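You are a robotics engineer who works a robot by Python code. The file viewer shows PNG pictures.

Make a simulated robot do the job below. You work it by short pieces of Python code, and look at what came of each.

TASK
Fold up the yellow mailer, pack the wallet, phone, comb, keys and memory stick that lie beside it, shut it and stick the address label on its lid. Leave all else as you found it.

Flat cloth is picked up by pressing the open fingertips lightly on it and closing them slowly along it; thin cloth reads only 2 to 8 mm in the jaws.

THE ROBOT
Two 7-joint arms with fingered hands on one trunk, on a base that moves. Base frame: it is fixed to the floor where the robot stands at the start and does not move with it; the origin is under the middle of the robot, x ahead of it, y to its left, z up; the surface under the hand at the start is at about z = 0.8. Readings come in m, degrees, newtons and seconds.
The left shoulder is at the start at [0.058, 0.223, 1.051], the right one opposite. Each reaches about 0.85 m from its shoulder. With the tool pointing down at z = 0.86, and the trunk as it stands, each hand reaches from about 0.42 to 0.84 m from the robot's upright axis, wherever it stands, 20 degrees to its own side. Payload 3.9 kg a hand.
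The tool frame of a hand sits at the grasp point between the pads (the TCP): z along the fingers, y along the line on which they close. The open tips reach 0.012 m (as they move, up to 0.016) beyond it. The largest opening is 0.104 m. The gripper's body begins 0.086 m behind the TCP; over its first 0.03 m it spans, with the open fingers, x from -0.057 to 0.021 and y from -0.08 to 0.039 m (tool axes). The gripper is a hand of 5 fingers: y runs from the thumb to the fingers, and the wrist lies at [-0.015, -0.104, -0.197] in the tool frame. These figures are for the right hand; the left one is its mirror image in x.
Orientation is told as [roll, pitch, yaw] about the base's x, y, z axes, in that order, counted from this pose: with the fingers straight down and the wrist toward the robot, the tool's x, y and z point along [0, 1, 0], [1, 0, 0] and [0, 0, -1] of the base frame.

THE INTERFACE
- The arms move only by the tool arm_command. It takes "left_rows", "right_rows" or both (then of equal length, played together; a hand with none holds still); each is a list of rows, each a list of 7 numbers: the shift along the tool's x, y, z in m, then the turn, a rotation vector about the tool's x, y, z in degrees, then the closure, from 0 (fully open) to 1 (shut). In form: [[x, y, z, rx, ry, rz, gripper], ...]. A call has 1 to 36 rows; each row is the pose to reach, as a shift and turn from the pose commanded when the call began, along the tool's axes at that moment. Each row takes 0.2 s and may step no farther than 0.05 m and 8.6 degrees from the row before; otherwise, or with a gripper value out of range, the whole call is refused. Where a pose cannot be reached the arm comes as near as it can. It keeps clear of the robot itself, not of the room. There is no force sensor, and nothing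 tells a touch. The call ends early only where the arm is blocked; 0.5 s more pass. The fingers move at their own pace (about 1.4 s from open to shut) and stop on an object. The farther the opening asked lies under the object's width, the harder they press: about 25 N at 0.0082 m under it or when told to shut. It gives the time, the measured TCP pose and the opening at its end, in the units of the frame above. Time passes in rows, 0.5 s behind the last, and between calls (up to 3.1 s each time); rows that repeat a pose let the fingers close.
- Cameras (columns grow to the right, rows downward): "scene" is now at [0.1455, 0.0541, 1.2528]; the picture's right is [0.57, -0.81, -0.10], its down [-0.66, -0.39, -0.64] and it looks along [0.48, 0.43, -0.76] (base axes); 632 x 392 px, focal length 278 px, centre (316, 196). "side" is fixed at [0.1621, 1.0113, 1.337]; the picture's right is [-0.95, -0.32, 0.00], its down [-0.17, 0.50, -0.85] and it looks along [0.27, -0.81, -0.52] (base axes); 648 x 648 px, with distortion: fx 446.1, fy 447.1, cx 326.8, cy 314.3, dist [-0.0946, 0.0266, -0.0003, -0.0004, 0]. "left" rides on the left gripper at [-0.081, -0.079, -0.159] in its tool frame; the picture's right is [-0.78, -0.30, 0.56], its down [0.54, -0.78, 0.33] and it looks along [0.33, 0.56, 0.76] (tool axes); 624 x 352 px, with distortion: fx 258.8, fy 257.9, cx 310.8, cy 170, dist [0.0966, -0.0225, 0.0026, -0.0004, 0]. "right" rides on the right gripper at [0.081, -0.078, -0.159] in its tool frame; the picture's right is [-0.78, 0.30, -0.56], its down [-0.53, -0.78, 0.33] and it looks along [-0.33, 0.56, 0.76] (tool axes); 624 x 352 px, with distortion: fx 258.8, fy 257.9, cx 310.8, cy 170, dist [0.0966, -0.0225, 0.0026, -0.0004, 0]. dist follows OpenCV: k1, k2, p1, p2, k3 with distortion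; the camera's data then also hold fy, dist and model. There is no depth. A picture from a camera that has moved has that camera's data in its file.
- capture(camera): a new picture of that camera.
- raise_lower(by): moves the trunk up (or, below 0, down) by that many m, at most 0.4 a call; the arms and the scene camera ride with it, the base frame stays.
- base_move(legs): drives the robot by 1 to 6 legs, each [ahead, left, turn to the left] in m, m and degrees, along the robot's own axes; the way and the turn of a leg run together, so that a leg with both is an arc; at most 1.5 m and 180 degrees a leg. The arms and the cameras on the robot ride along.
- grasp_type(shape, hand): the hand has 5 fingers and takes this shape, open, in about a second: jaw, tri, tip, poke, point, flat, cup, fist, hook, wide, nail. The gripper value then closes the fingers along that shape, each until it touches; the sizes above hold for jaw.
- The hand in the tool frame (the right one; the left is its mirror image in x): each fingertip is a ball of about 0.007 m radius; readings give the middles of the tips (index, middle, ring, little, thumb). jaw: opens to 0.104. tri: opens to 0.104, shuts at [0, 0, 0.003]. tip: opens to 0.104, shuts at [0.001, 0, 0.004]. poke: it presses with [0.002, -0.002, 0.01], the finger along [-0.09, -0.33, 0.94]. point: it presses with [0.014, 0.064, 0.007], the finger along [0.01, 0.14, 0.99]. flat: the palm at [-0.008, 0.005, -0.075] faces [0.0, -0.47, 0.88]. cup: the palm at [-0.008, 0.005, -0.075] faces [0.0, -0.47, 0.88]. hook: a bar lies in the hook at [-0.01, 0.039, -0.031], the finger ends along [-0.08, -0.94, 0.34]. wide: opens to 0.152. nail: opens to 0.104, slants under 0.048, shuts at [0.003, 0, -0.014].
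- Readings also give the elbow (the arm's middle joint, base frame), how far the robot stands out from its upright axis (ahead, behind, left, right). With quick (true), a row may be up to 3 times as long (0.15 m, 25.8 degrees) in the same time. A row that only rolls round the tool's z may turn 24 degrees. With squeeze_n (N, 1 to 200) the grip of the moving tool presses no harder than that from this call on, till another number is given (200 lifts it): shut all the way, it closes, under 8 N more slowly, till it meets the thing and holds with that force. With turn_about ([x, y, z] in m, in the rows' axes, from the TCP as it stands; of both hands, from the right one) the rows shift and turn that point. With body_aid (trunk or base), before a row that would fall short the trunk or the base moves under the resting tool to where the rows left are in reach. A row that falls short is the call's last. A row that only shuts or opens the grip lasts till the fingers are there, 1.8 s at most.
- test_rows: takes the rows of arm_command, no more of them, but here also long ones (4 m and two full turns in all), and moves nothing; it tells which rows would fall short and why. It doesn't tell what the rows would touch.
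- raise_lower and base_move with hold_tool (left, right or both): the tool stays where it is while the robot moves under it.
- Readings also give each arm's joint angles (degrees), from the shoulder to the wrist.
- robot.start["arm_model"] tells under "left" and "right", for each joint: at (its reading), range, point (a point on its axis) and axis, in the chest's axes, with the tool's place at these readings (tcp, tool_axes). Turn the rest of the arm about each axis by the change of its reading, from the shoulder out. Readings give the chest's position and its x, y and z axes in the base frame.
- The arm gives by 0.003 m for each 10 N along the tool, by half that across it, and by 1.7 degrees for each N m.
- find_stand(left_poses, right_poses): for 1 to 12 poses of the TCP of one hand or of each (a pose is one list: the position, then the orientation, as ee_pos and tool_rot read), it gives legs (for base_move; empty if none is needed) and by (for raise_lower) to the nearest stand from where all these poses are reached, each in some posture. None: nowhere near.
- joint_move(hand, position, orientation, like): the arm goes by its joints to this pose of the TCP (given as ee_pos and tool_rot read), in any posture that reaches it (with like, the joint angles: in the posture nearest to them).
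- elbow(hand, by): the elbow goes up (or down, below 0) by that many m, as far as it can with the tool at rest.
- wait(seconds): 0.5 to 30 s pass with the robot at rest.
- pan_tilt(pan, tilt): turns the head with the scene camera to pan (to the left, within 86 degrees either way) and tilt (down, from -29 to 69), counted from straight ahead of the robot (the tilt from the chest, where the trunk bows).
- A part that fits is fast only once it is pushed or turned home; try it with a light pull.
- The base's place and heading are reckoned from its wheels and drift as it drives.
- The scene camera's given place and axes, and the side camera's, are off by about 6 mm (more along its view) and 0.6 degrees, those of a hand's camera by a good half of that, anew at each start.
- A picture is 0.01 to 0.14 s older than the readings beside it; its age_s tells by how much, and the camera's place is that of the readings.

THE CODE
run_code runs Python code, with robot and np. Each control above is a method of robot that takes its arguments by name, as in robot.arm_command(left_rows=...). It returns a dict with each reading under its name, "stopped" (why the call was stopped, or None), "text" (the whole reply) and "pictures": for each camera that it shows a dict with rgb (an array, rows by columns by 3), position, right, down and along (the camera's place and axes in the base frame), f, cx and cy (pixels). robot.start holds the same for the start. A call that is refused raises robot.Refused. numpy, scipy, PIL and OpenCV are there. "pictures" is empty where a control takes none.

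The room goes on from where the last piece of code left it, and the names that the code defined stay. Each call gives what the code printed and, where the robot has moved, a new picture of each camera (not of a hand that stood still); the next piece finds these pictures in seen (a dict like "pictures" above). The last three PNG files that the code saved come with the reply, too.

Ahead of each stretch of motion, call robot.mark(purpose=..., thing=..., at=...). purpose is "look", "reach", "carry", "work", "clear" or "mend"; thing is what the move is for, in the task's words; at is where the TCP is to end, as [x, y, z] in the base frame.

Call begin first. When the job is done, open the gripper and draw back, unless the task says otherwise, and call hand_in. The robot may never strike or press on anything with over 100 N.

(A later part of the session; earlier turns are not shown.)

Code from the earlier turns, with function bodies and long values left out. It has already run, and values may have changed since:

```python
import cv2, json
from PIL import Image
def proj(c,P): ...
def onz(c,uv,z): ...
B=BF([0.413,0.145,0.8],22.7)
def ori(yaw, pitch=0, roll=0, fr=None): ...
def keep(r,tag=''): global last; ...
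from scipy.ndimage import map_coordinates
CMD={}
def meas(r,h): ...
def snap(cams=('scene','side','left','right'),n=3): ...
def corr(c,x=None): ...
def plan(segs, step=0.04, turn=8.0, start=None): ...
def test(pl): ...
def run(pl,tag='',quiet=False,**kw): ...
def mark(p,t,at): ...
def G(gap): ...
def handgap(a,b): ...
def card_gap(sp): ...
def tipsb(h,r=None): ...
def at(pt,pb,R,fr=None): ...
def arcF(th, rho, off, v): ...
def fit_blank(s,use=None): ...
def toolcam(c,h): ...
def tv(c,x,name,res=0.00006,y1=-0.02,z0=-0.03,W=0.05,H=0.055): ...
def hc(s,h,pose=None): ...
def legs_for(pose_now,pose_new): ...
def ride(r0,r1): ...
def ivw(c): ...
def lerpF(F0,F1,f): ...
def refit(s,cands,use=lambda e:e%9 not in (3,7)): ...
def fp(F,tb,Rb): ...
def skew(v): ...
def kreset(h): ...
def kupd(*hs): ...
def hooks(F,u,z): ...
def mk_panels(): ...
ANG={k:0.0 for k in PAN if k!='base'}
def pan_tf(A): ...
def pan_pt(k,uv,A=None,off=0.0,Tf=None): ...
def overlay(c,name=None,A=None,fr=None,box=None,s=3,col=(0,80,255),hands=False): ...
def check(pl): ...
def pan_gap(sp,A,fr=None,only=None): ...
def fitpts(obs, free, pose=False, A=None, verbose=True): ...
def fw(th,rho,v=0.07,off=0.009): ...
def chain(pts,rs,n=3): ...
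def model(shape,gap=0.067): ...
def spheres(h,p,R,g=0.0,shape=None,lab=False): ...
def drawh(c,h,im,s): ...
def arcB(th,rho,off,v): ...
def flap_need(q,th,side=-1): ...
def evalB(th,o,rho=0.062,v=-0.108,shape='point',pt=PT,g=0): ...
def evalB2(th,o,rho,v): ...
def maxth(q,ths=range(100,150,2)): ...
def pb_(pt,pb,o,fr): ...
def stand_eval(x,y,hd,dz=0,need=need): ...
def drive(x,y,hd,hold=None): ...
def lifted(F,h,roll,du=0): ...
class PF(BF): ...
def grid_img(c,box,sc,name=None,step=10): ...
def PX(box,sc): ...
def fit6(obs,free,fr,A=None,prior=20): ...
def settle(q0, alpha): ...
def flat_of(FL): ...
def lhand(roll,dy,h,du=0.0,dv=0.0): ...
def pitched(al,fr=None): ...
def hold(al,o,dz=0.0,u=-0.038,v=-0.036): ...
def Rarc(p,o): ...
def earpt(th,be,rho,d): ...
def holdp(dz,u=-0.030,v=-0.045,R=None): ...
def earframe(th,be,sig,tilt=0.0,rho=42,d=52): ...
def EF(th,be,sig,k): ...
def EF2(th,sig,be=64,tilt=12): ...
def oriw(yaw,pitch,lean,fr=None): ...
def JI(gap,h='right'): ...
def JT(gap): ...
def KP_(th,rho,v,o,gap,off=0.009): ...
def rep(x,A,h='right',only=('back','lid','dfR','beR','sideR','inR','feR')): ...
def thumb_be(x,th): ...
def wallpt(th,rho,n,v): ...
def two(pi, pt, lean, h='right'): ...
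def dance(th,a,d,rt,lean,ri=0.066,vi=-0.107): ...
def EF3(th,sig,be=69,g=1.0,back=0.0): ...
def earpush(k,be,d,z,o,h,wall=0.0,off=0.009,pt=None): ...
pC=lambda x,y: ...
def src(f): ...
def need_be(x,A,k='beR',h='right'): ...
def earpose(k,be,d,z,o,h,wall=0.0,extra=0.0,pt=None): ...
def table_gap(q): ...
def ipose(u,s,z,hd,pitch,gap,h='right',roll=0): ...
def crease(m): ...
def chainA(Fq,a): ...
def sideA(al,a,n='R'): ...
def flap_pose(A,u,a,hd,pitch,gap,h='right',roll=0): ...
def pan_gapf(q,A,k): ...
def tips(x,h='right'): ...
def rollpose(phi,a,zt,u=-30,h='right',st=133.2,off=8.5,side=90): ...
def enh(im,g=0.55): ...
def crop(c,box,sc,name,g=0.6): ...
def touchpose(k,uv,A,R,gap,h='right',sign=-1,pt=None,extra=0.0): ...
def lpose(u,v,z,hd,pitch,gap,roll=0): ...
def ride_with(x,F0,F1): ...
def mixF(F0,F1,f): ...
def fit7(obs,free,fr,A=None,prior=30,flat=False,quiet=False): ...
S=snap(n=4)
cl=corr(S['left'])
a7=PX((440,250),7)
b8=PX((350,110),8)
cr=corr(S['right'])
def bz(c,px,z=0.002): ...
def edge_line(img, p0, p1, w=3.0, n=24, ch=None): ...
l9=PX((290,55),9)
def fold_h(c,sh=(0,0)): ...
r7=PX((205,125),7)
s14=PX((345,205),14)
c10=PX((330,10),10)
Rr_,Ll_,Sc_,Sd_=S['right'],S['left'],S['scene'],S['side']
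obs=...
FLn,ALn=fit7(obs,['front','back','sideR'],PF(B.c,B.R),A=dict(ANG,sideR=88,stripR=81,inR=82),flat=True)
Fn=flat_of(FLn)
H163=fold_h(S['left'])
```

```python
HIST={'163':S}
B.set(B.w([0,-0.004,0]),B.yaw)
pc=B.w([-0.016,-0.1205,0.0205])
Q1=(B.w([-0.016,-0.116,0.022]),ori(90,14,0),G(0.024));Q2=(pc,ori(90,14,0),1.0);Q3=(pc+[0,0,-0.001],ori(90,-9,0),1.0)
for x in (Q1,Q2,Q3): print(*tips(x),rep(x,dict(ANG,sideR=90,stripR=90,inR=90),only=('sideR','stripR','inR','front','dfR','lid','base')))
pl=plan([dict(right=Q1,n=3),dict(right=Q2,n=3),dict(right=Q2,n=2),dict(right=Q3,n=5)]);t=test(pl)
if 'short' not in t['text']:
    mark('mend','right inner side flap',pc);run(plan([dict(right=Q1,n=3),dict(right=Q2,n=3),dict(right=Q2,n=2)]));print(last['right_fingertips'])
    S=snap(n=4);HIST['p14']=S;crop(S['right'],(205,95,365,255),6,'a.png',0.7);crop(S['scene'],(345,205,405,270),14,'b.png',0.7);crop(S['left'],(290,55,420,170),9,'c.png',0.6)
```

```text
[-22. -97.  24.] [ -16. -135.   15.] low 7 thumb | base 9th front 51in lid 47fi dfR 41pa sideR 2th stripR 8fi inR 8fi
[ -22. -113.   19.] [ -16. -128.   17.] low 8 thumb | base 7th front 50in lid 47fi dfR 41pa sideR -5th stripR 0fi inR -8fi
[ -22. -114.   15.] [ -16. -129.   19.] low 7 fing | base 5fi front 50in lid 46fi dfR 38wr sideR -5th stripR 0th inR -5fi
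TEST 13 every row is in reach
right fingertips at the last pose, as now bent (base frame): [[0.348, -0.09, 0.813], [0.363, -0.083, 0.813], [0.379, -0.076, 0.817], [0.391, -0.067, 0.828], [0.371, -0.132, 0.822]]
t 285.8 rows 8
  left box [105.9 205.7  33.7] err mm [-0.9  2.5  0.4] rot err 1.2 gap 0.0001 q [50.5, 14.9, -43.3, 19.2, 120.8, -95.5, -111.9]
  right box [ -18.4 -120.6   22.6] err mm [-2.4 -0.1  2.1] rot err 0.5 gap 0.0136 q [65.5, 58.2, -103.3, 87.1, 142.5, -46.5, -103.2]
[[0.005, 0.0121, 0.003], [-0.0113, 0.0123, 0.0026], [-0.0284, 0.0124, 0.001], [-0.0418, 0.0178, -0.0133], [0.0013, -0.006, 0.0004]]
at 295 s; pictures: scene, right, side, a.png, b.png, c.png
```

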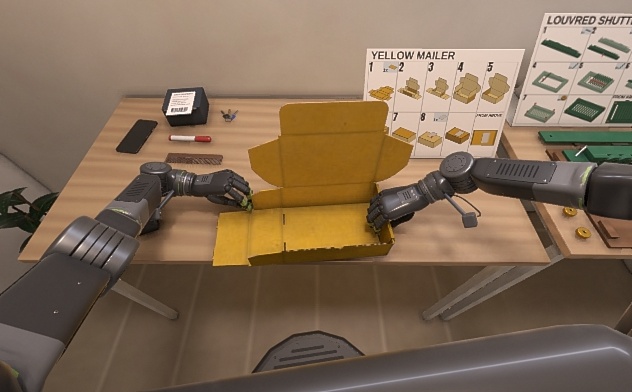

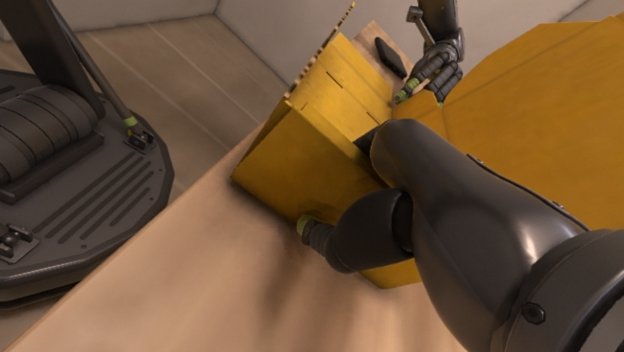

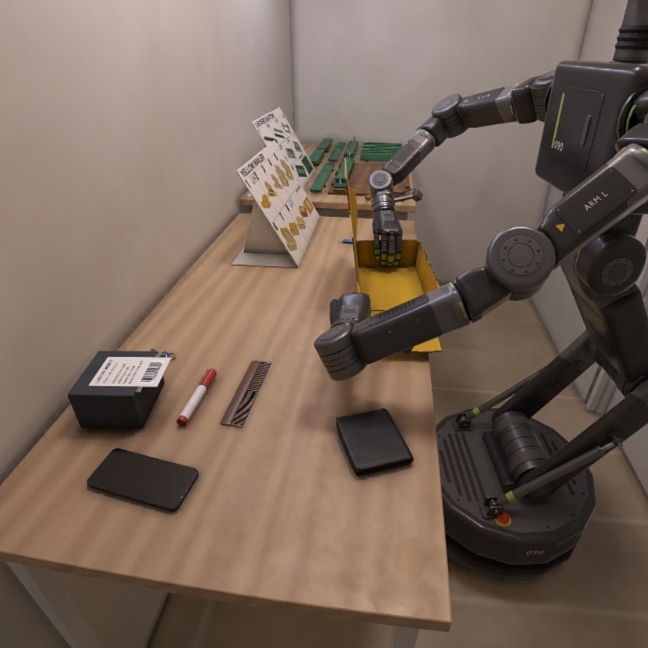

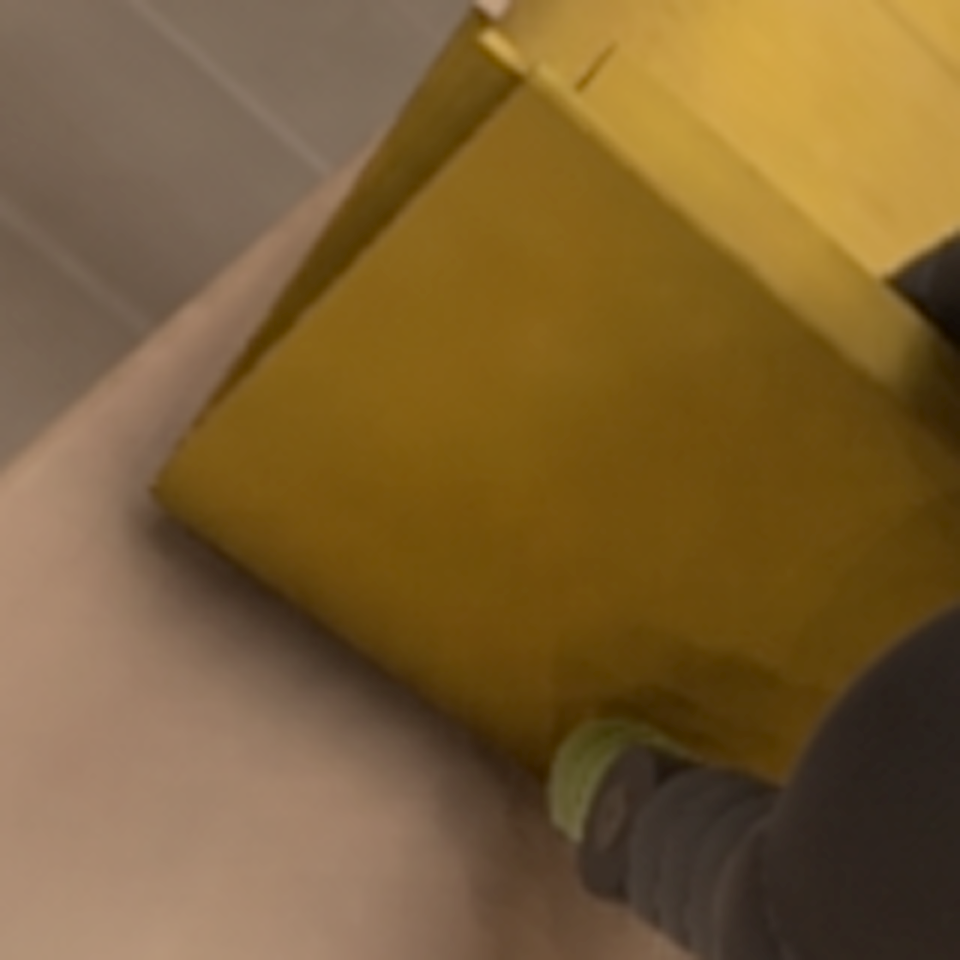

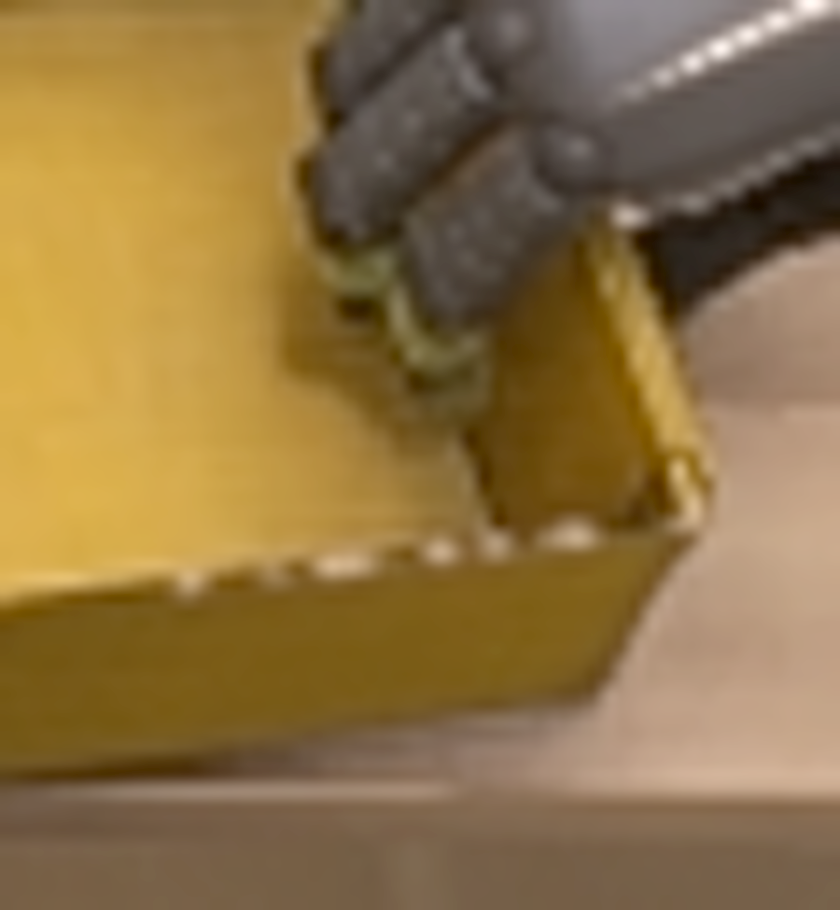

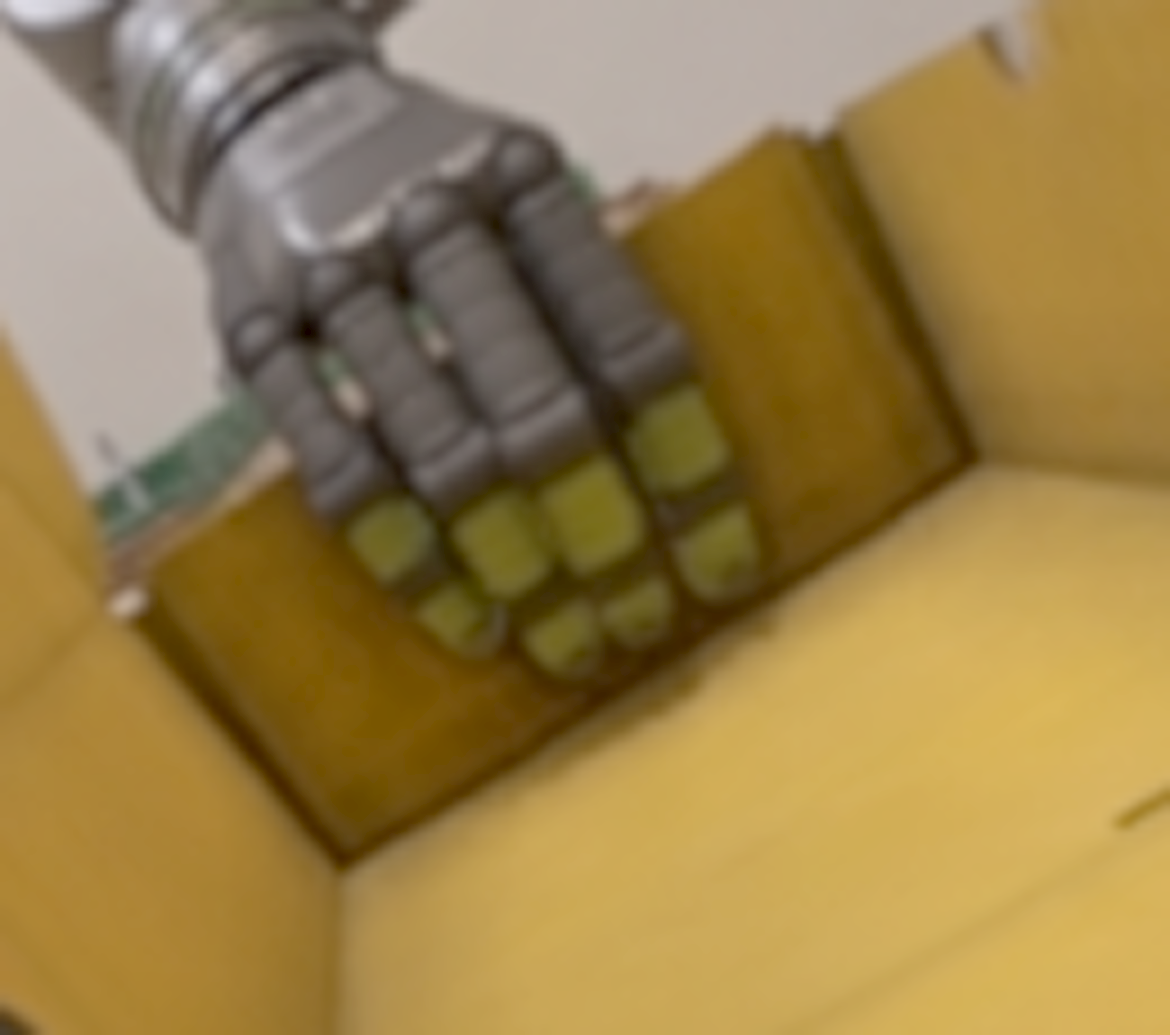

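```python
mark('mend','right inner side flap',Q3[0]);run(plan([dict(right=Q3,n=5)]));print(last['right_fingertips'])
S=snap(n=3);HIST['p-9']=S;crop(S['right'],(205,95,365,255),6,'a.png',0.7);crop(S['scene'],(345,205,405,270),14,'b.png',0.7);crop(S['left'],(290,55,420,170),9,'c.png',0.6)
```

```text
t 297.3 rows 5
  left box [106.1 206.2  33.4] err mm [-0.7  3.   0.1] rot err 1.1 gap 0.0001 q [50.8, 14.5, -43.4, 18.1, 120.7, -95.8, -112.5]
  right box [ -16.1 -120.1   20.7] err mm [-0.1  0.4  1.2] rot err 0.2 gap 0.0117 q [84.3, 51.5, -123.1, 98.6, 110.6, -35.8, -63.9]
[[0.0061, 0.0094, 0.0025], [-0.0093, 0.0078, -0.0002], [-0.0273, 0.008, -0.0009], [-0.0411, 0.0159, -0.0128], [0.0006, -0.0099, 0.0018]]
at 304 s; pictures: scene, right, side, a.png, b.png, c.png
```

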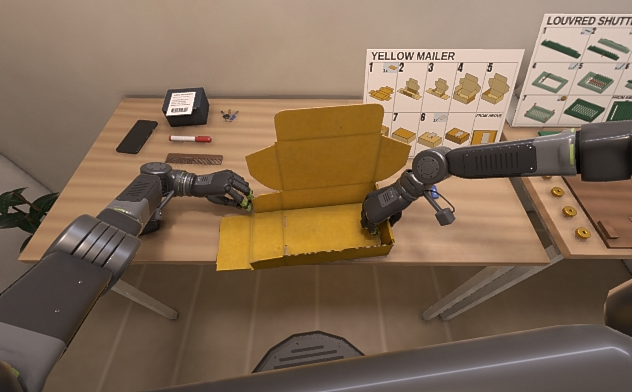

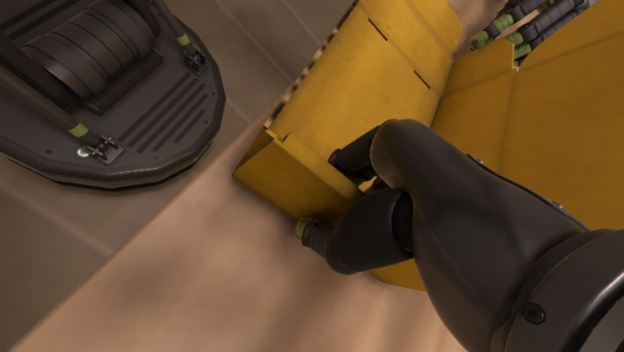

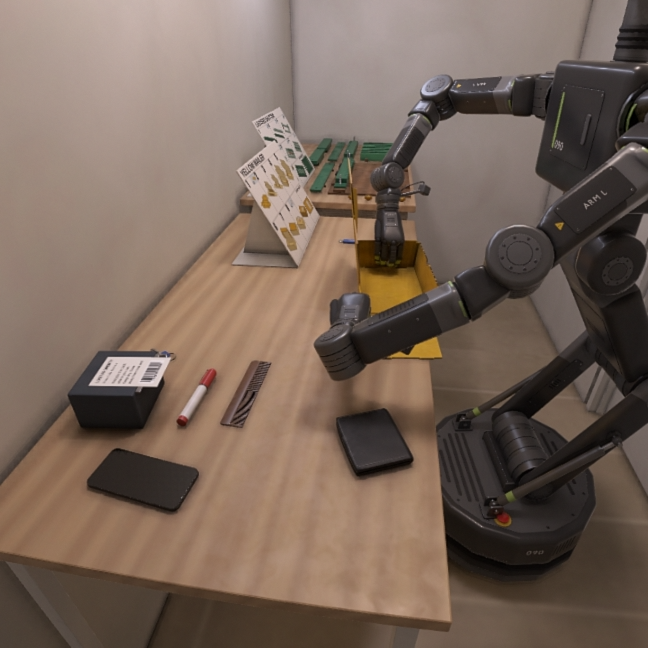

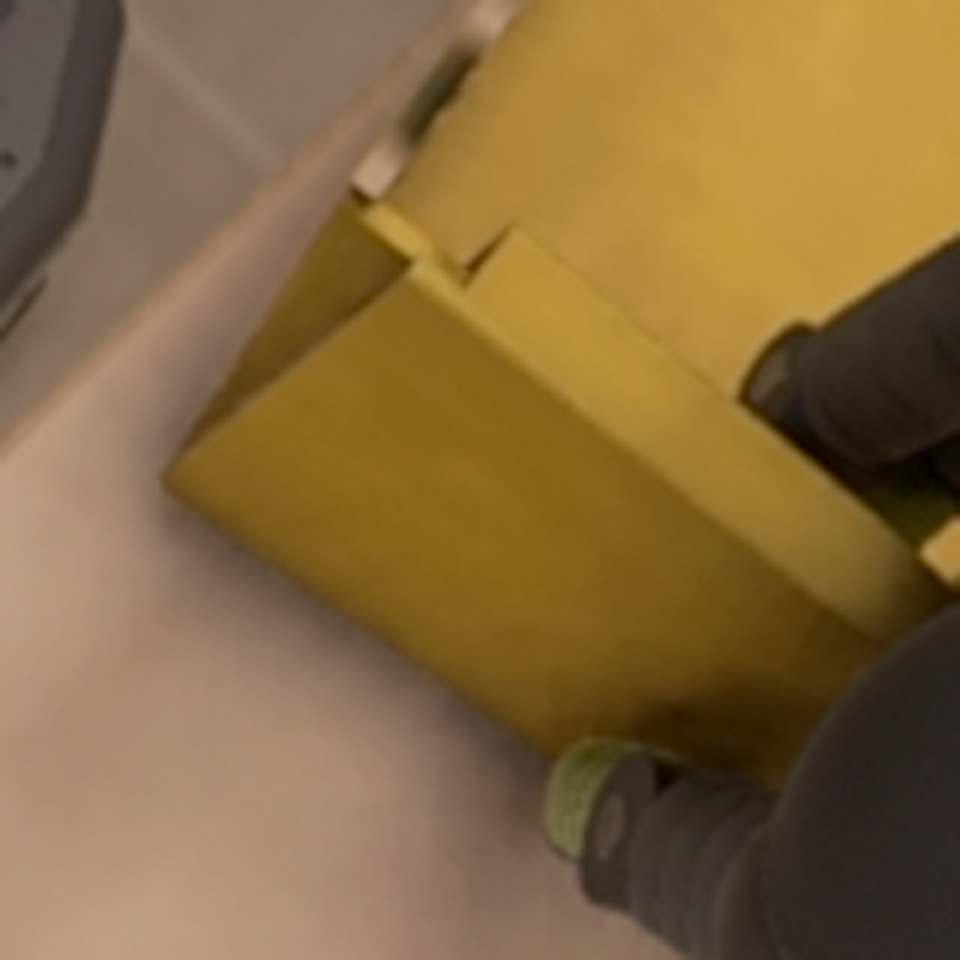

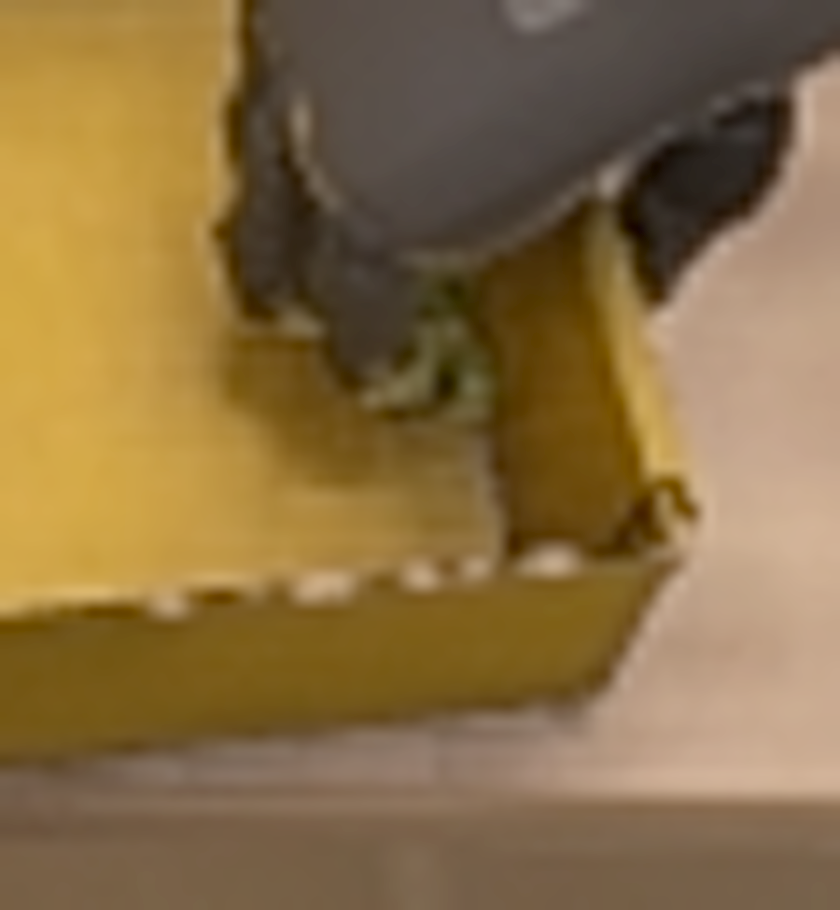

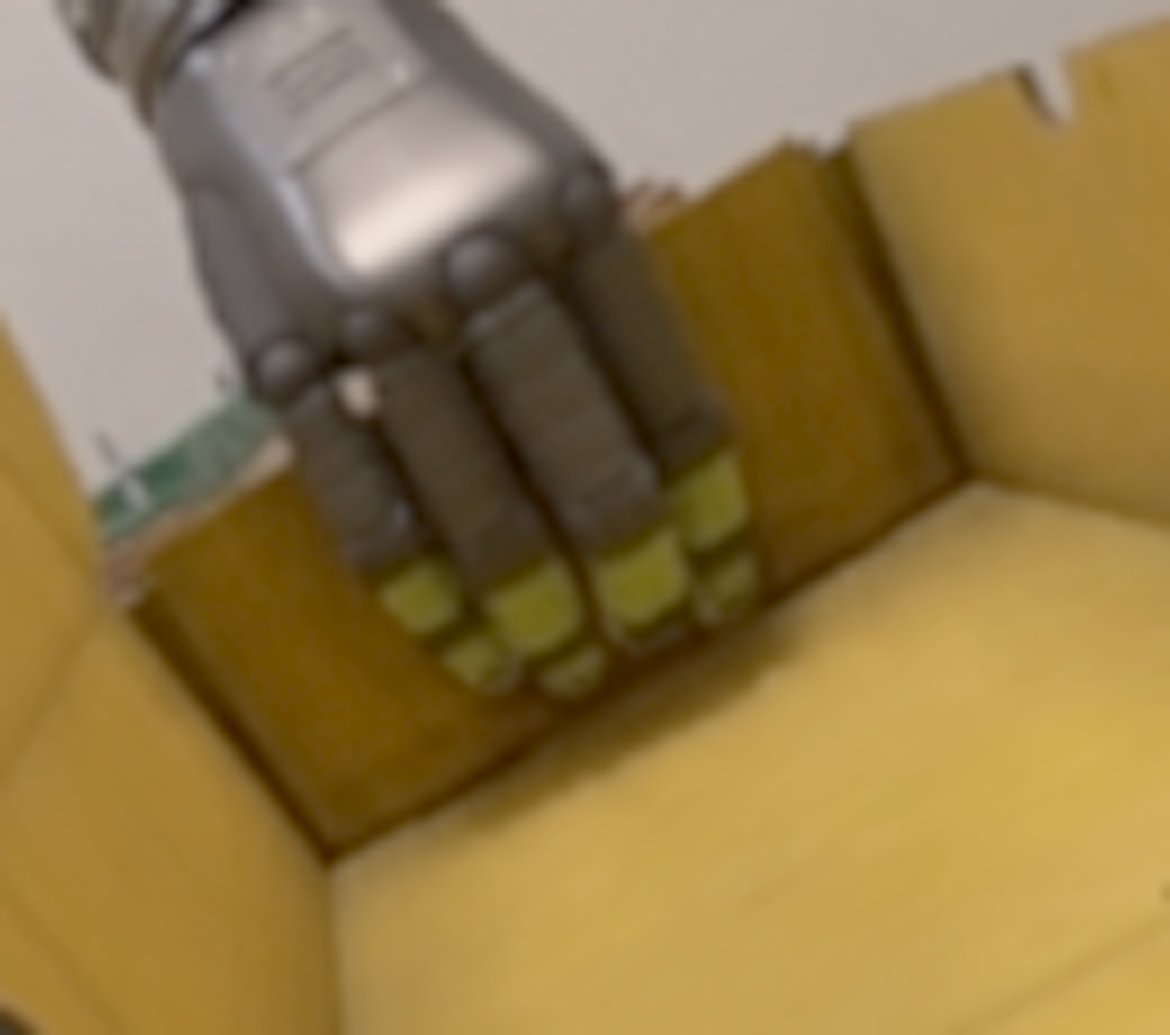

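```python
xo=(CMD['right'][0],CMD['right'][1],G(0.028));xo1=(CMD['right'][0],CMD['right'][1],G(0.006))
mark('reach','floor of the mailer (to hold it)',xo[0]);run(plan([dict(right=xo1,n=1),dict(right=xo,n=4)]))
S=snap(n=2);HIST['rel3']=S;crop(S['right'],(205,95,365,255),6,'a.png',0.7);crop(S['scene'],(345,205,405,270),14,'b.png',0.7);crop(S['left'],(290,55,420,170),9,'c.png',0.6)
```

```text
t 307.0 rows 5
  left box [106.  206.   33.6] err mm [-0.8  2.8  0.3] rot err 1.1 gap 0.0001 q [50.8, 14.5, -43.4, 18.1, 120.7, -95.8, -112.5]
  right box [ -16.  -120.1   21. ] err mm [-0.   0.4  1.5] rot err 0.2 gap 0.0286 q [84.3, 51.5, -123.1, 98.6, 110.6, -35.9, -64.1]
at 312 s; pictures: scene, right, side, a.png, b.png, c.png
```

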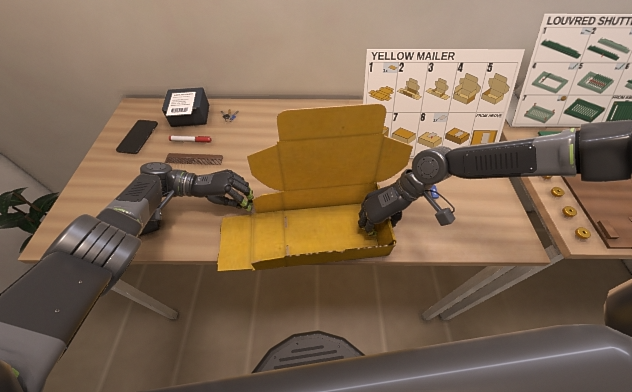

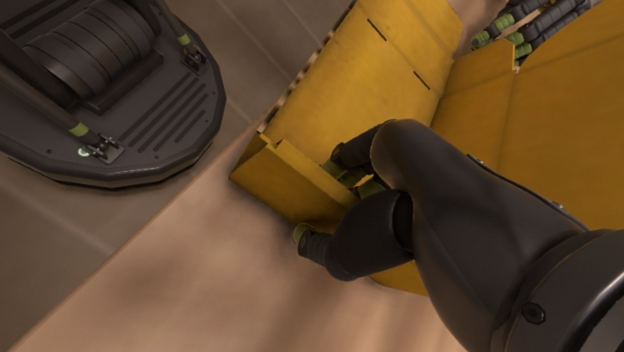

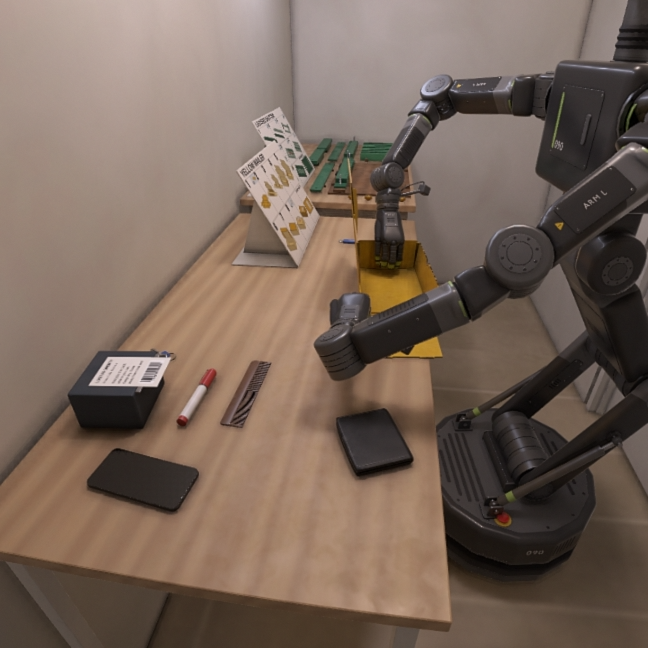

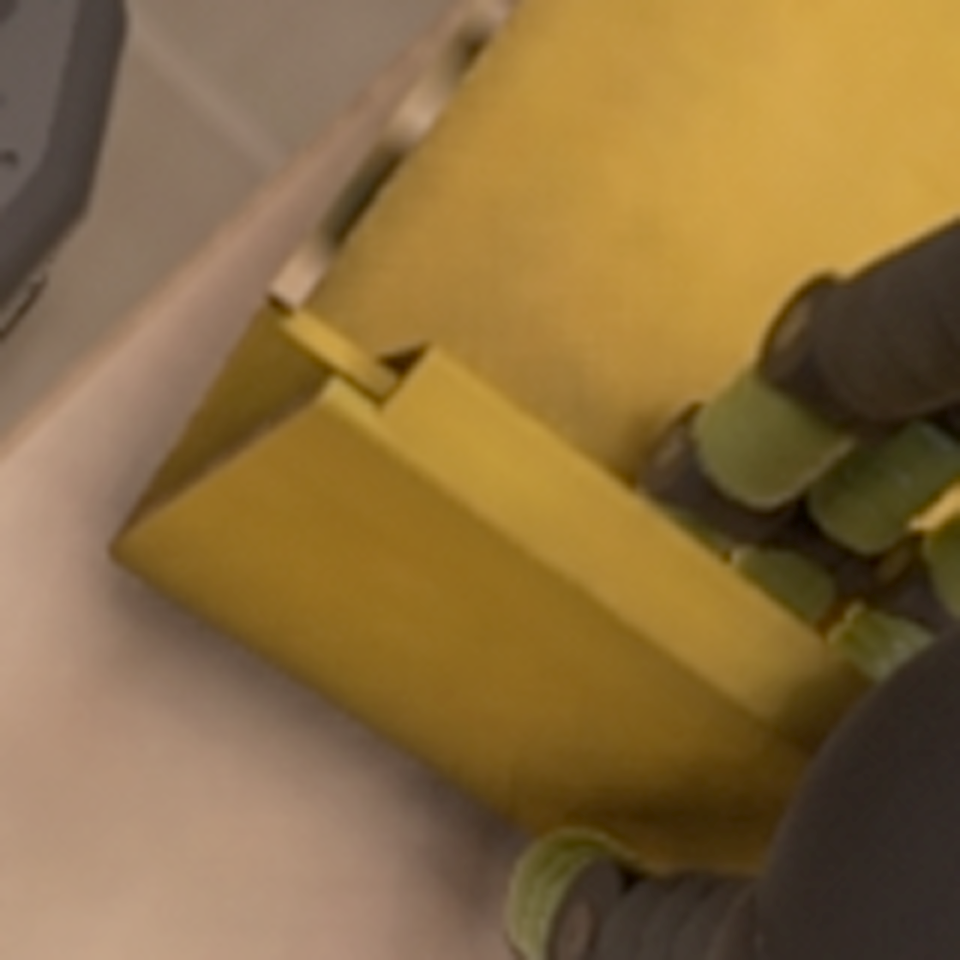

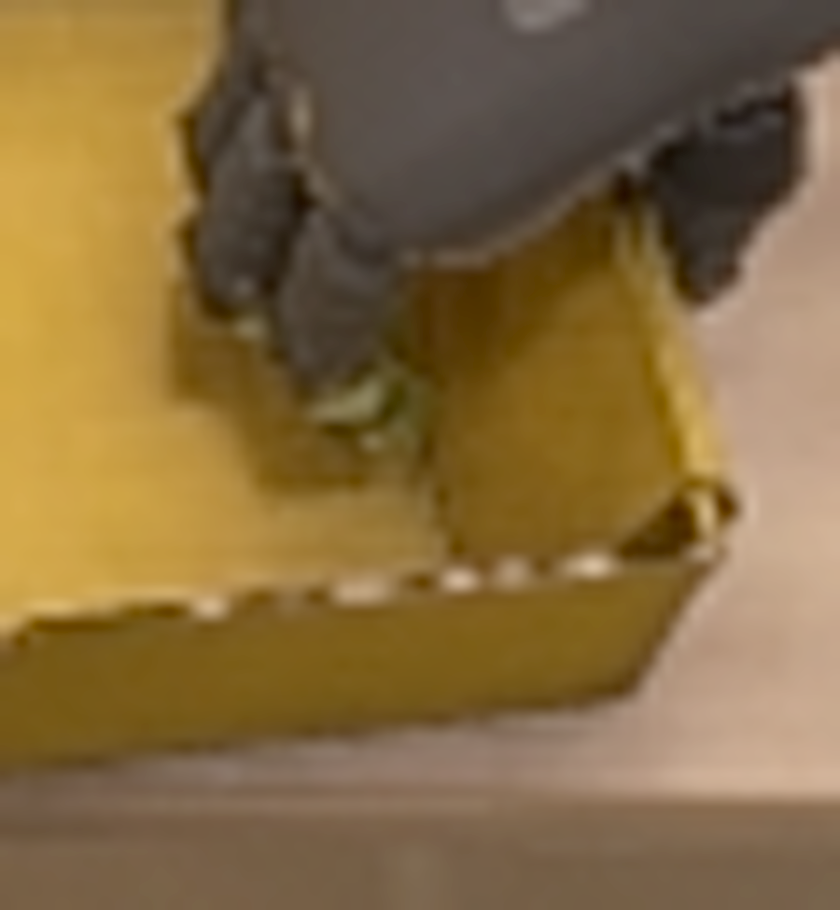

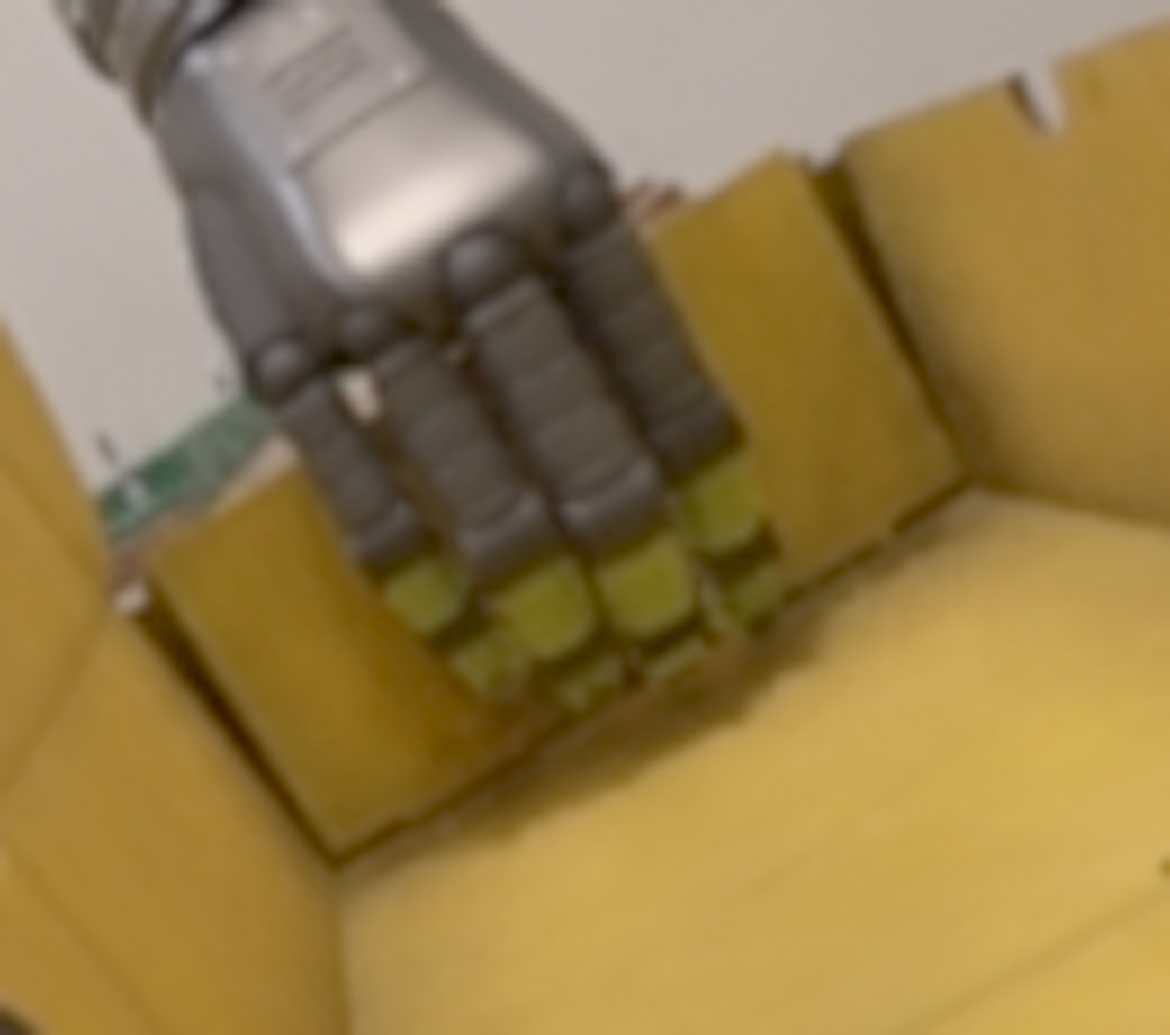

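```python
r6=PX((205,95),6)
def prof(img,p0,p1,w0,w1,name=None):
    p0=np.array(p0,float);p1=np.array(p1,float);d=(p1-p0)/np.linalg.norm(p1-p0);nn=np.array([d[1],-d[0]]);ts=np.arange(w0,w1,0.1);ls=np.linspace(0,np.linalg.norm(p1-p0),60)
    q=p0[None,None]+ls[:,None,None]*d+ts[None,:,None]*nn
    return ts,np.stack([map_coordinates(img[...,k].astype(float),[q[...,1],q[...,0]],order=3) for k in range(3)],-1)
rows=[]
cfg={'p-9':((440,292),(640,462)),'rel3':((350,410),(560,570)),'p14':((560,105),(740,262))}
for k,(a,b) in cfg.items():
    ts,im=prof(HIST[k]['right']['rgb'],r6(*a),r6(*b),-5,22);v=im[5:45].mean(0)
    gr=np.gradient(v.sum(1));pk=[(round(ts[i],1),round(gr[i],1)) for i in range(1,len(ts)-1) if abs(gr[i])>0.5 and abs(gr[i])>=abs(gr[i-1]) and abs(gr[i])>abs(gr[i+1])]
    print(k,pk,'cam',np.round(B.b(corr(HIST[k]['right'])['position'])*1000))
    rows.append(cv2.resize(np.clip((im-im.mean((0,1)))*3+140,0,255).astype(np.uint8),None,fx=4,fy=4))
Image.fromarray(np.concatenate(rows,0)).save('a.png')
```

```text
p-9 [(np.float64(-0.0), np.float64(4.9)), (np.float64(2.0), np.float64(-0.7)), (np.float64(15.1), np.float64(0.6)), (np.float64(16.6), np.float64(-2.1)), (np.float64(18.0), np.float64(1.3))] cam [ -97. -175.  188.]
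rel3 [(np.float64(-0.7), np.float64(4.3)), (np.float64(14.7), np.float64(0.9)), (np.float64(17.1), np.float64(-3.6))] cam [ -97. -174.  189.]
p14 [(np.float64(-0.2), np.float64(5.1)), (np.float64(7.1), np.float64(0.6)), (np.float64(13.8), np.float64(2.6))] cam [ -95. -237.  156.]
at 312 s; pictures: a.png
```

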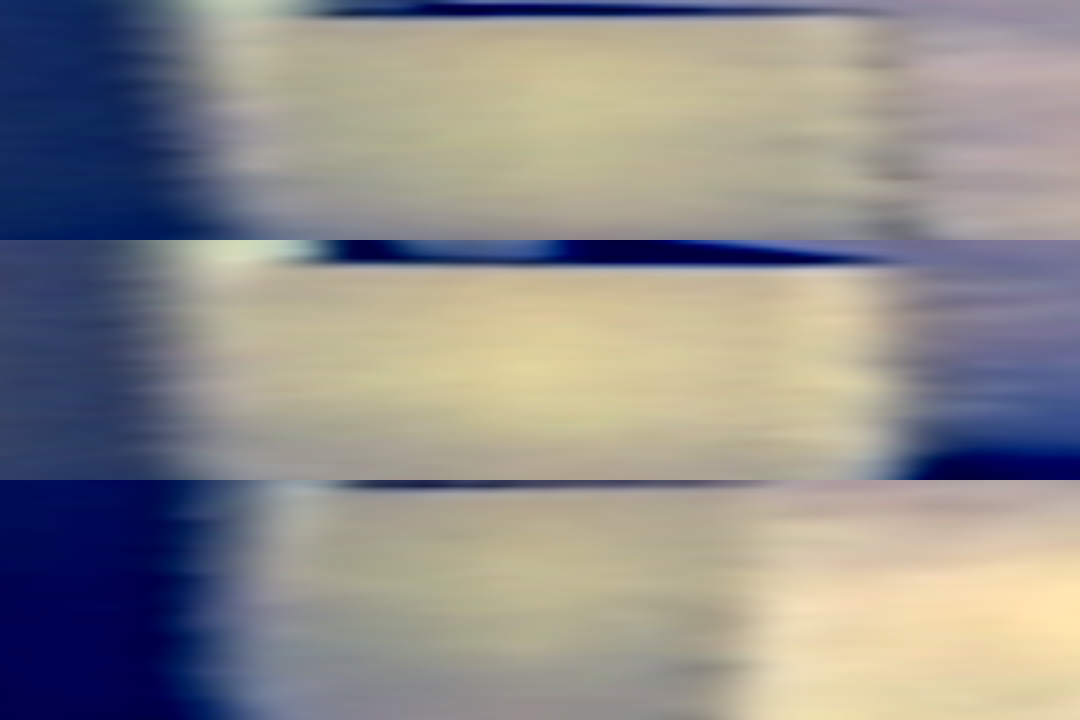

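```python
def pred_w(k,a,b,side,th,phi,W=7.0,H=77.5):
    c=corr(HIST[k]['right']);p0=np.array(r6(*a));p1=np.array(r6(*b));d=(p1-p0)/np.linalg.norm(p1-p0);nn=np.array([d[1],-d[0]]);pm=p0+(p1-p0)*0.42
    P=onz(c,pm,0.8005+0.0785)[0];ex=B.R[:,1];ez=np.array([0,0,1.0])
    dr=lambda an:np.array([-np.cos(np.radians(an)),np.sin(np.radians(an))]) # (inward, up)
    nr=lambda an:np.array([-np.sin(np.radians(an)),-np.cos(np.radians(an))]) # outer normal
    H1=-nr(side);H2=H1+W*dr(side+th);cands=[H2+nr(side+th),H2+nr(side+phi)]
    o=proj(c,P[None])[0]
    return max((proj(c,(P+(ex*q[0]+ez*q[1])/1000)[None])[0]-o)@nn for q in cands)
for W in (6.0,6.5,7.0):
  for k,side,phi,m in [('p-9',89,180,16.6),('rel3',86.5,164,17.8),('p14',90,180,14.0)]:
    print(W,k,m,[ (th,round(pred_w(k,*cfg[k],side,th,phi,W),1)) for th in (50,60,70,80,90,100)])
```

```text
6.0 p-9 16.6 [(50, np.float64(15.5)), (60, np.float64(15.6)), (70, np.float64(15.4)), (80, np.float64(14.8)), (90, np.float64(13.9)), (100, np.float64(12.7))]
6.0 rel3 17.8 [(50, np.float64(16.3)), (60, np.float64(16.8)), (70, np.float64(16.8)), (80, np.float64(16.5)), (90, np.float64(15.8)), (100, np.float64(14.8))]
6.0 p14 14.0 [(50, np.float64(11.5)), (60, np.float64(10.8)), (70, np.float64(10.0)), (80, np.float64(8.9)), (90, np.float64(7.5)), (100, np.float64(6.1))]
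6.5 p-9 16.6 [(50, np.float64(16.5)), (60, np.float64(16.7)), (70, np.float64(16.4)), (80, np.float64(15.8)), (90, np.float64(14.8)), (100, np.float64(13.5))]
6.5 rel3 17.8 [(50, np.float64(17.3)), (60, np.float64(17.8)), (70, np.float64(17.9)), (80, np.float64(17.5)), (90, np.float64(16.8)), (100, np.float64(15.7))]
6.5 p14 14.0 [(50, np.float64(12.3)), (60, np.float64(11.5)), (70, np.float64(10.6)), (80, np.float64(9.4)), (90, np.float64(8.0)), (100, np.float64(6.3))]
7.0 p-9 16.6 [(50, np.float64(17.5)), (60, np.float64(17.7)), (70, np.float64(17.4)), (80, np.float64(16.7)), (90, np.float64(15.6)), (100, np.float64(14.2))]
7.0 rel3 17.8 [(50, np.float64(18.4)), (60, np.float64(18.9)), (70, np.float64(18.9)), (80, np.float64(18.6)), (90, np.float64(17.8)), (100, np.float64(16.6))]
7.0 p14 14.0 [(50, np.float64(13.1)), (60, np.float64(12.3)), (70, np.float64(11.3)), (80, np.float64(9.9)), (90, np.float64(8.4)), (100, np.float64(6.6))]
at 312 s; pictures: none, as the robot has not moved
```

```python
ims=[]
for k in ('p14','p-9','rel3'):
    a=enh(grid_img(HIST[k]['scene'],(368,225,398,255),14),0.7);b=enh(grid_img(HIST[k]['side'],(392,235,422,275),14),0.55)
    ims.append(np.concatenate([a,b],0))
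Image.fromarray(np.concatenate(ims,1)).save('a.png')
ims=[enh(grid_img(HIST[k]['left'],(355,60,405,130),9),0.55) for k in ('p14','p-9','rel3')]
Image.fromarray(np.concatenate(ims,1)).save('b.png')
Image.fromarray(enh(grid_img(HIST['p-9']['scene'],(270,205,310,265),14),0.9)).save('c.png')
```

```text
at 312 s; pictures: a.png, b.png, c.png
```

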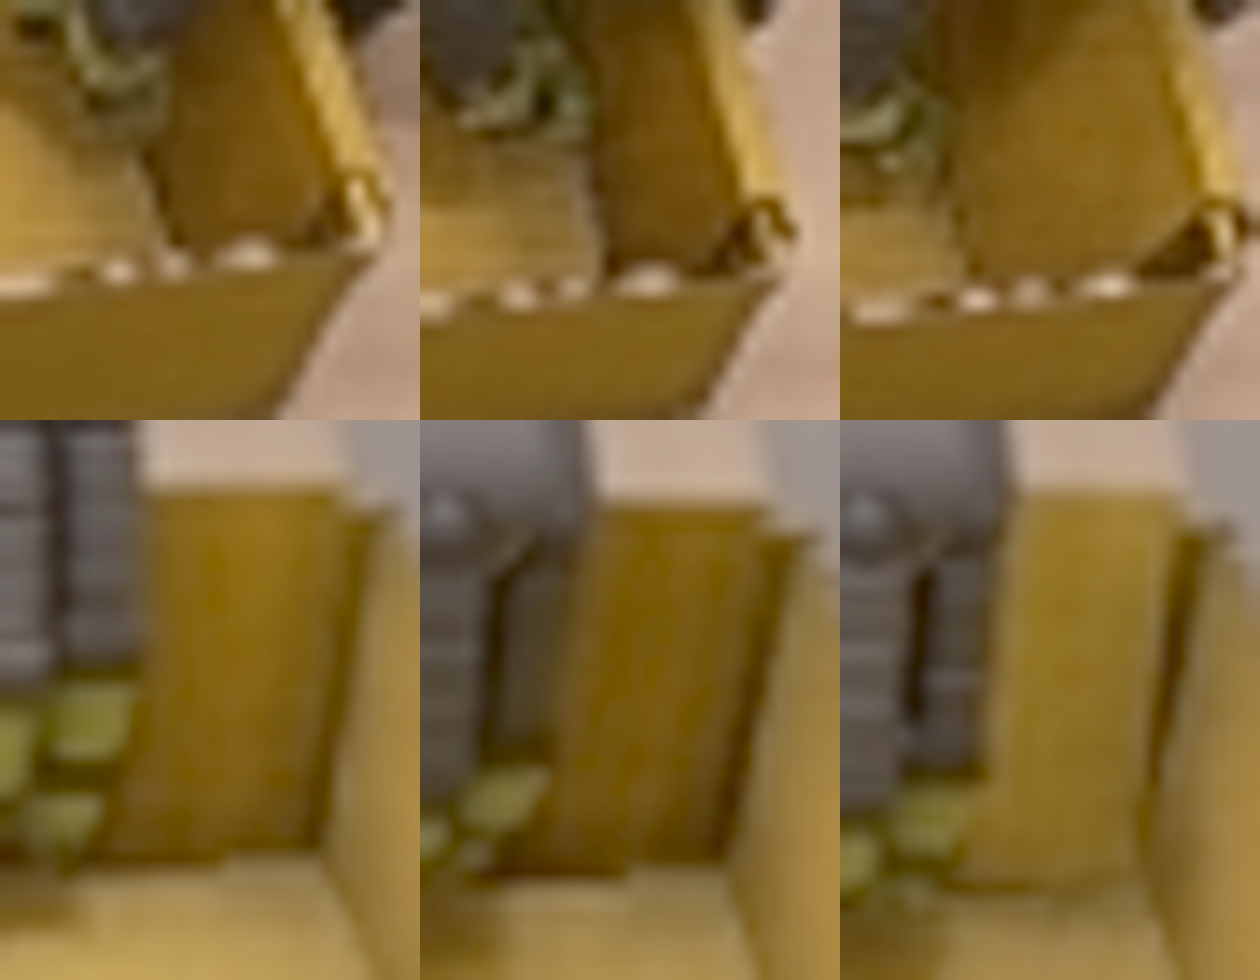

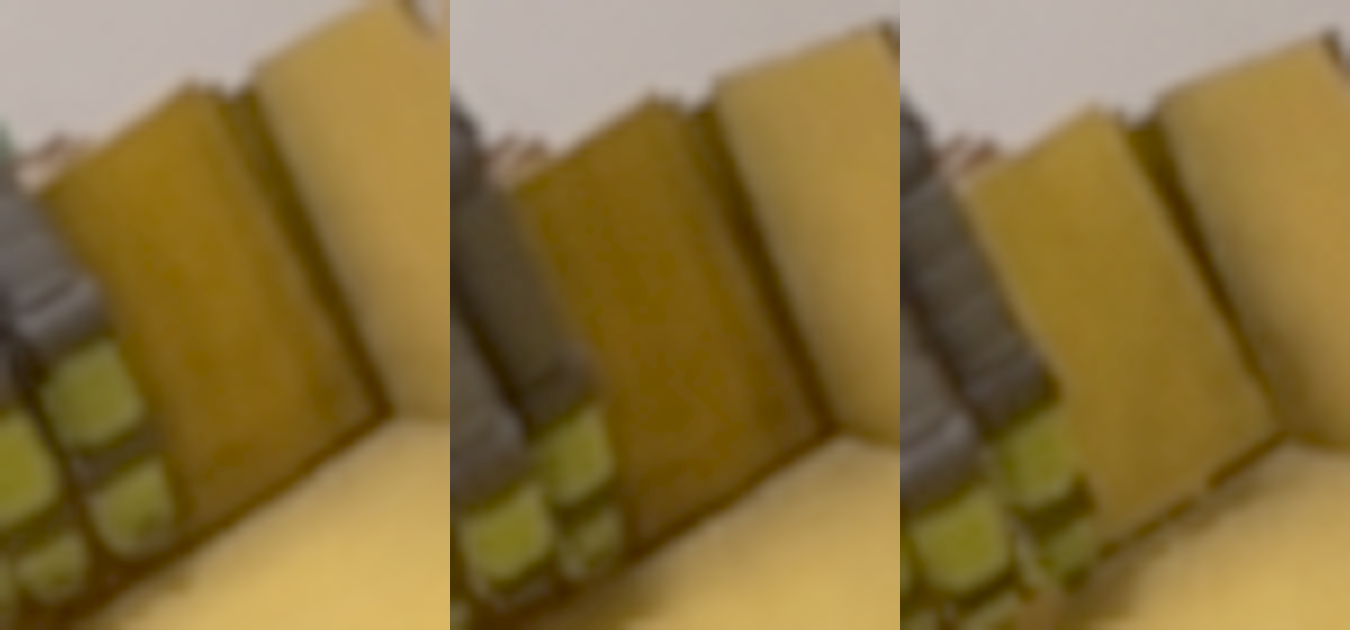

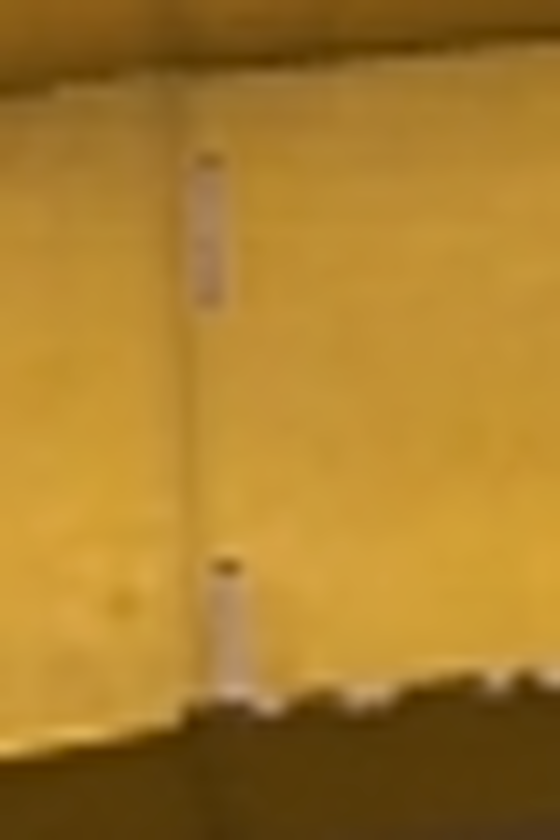

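```python
S=snap(n=2);Rr_,Ll_,Sc_,Sd_=S['right'],S['left'],S['scene'],S['side']
Image.fromarray(grid_img(Sc_,(180,70,460,310),4)).save('a.png');Image.fromarray(grid_img(Ll_,(0,0,624,352),2)).save('b.png');Image.fromarray(grid_img(Rr_,(0,0,624,352),2)).save('c.png')
```

```text
at 317 s; pictures: a.png, b.png, c.png
```

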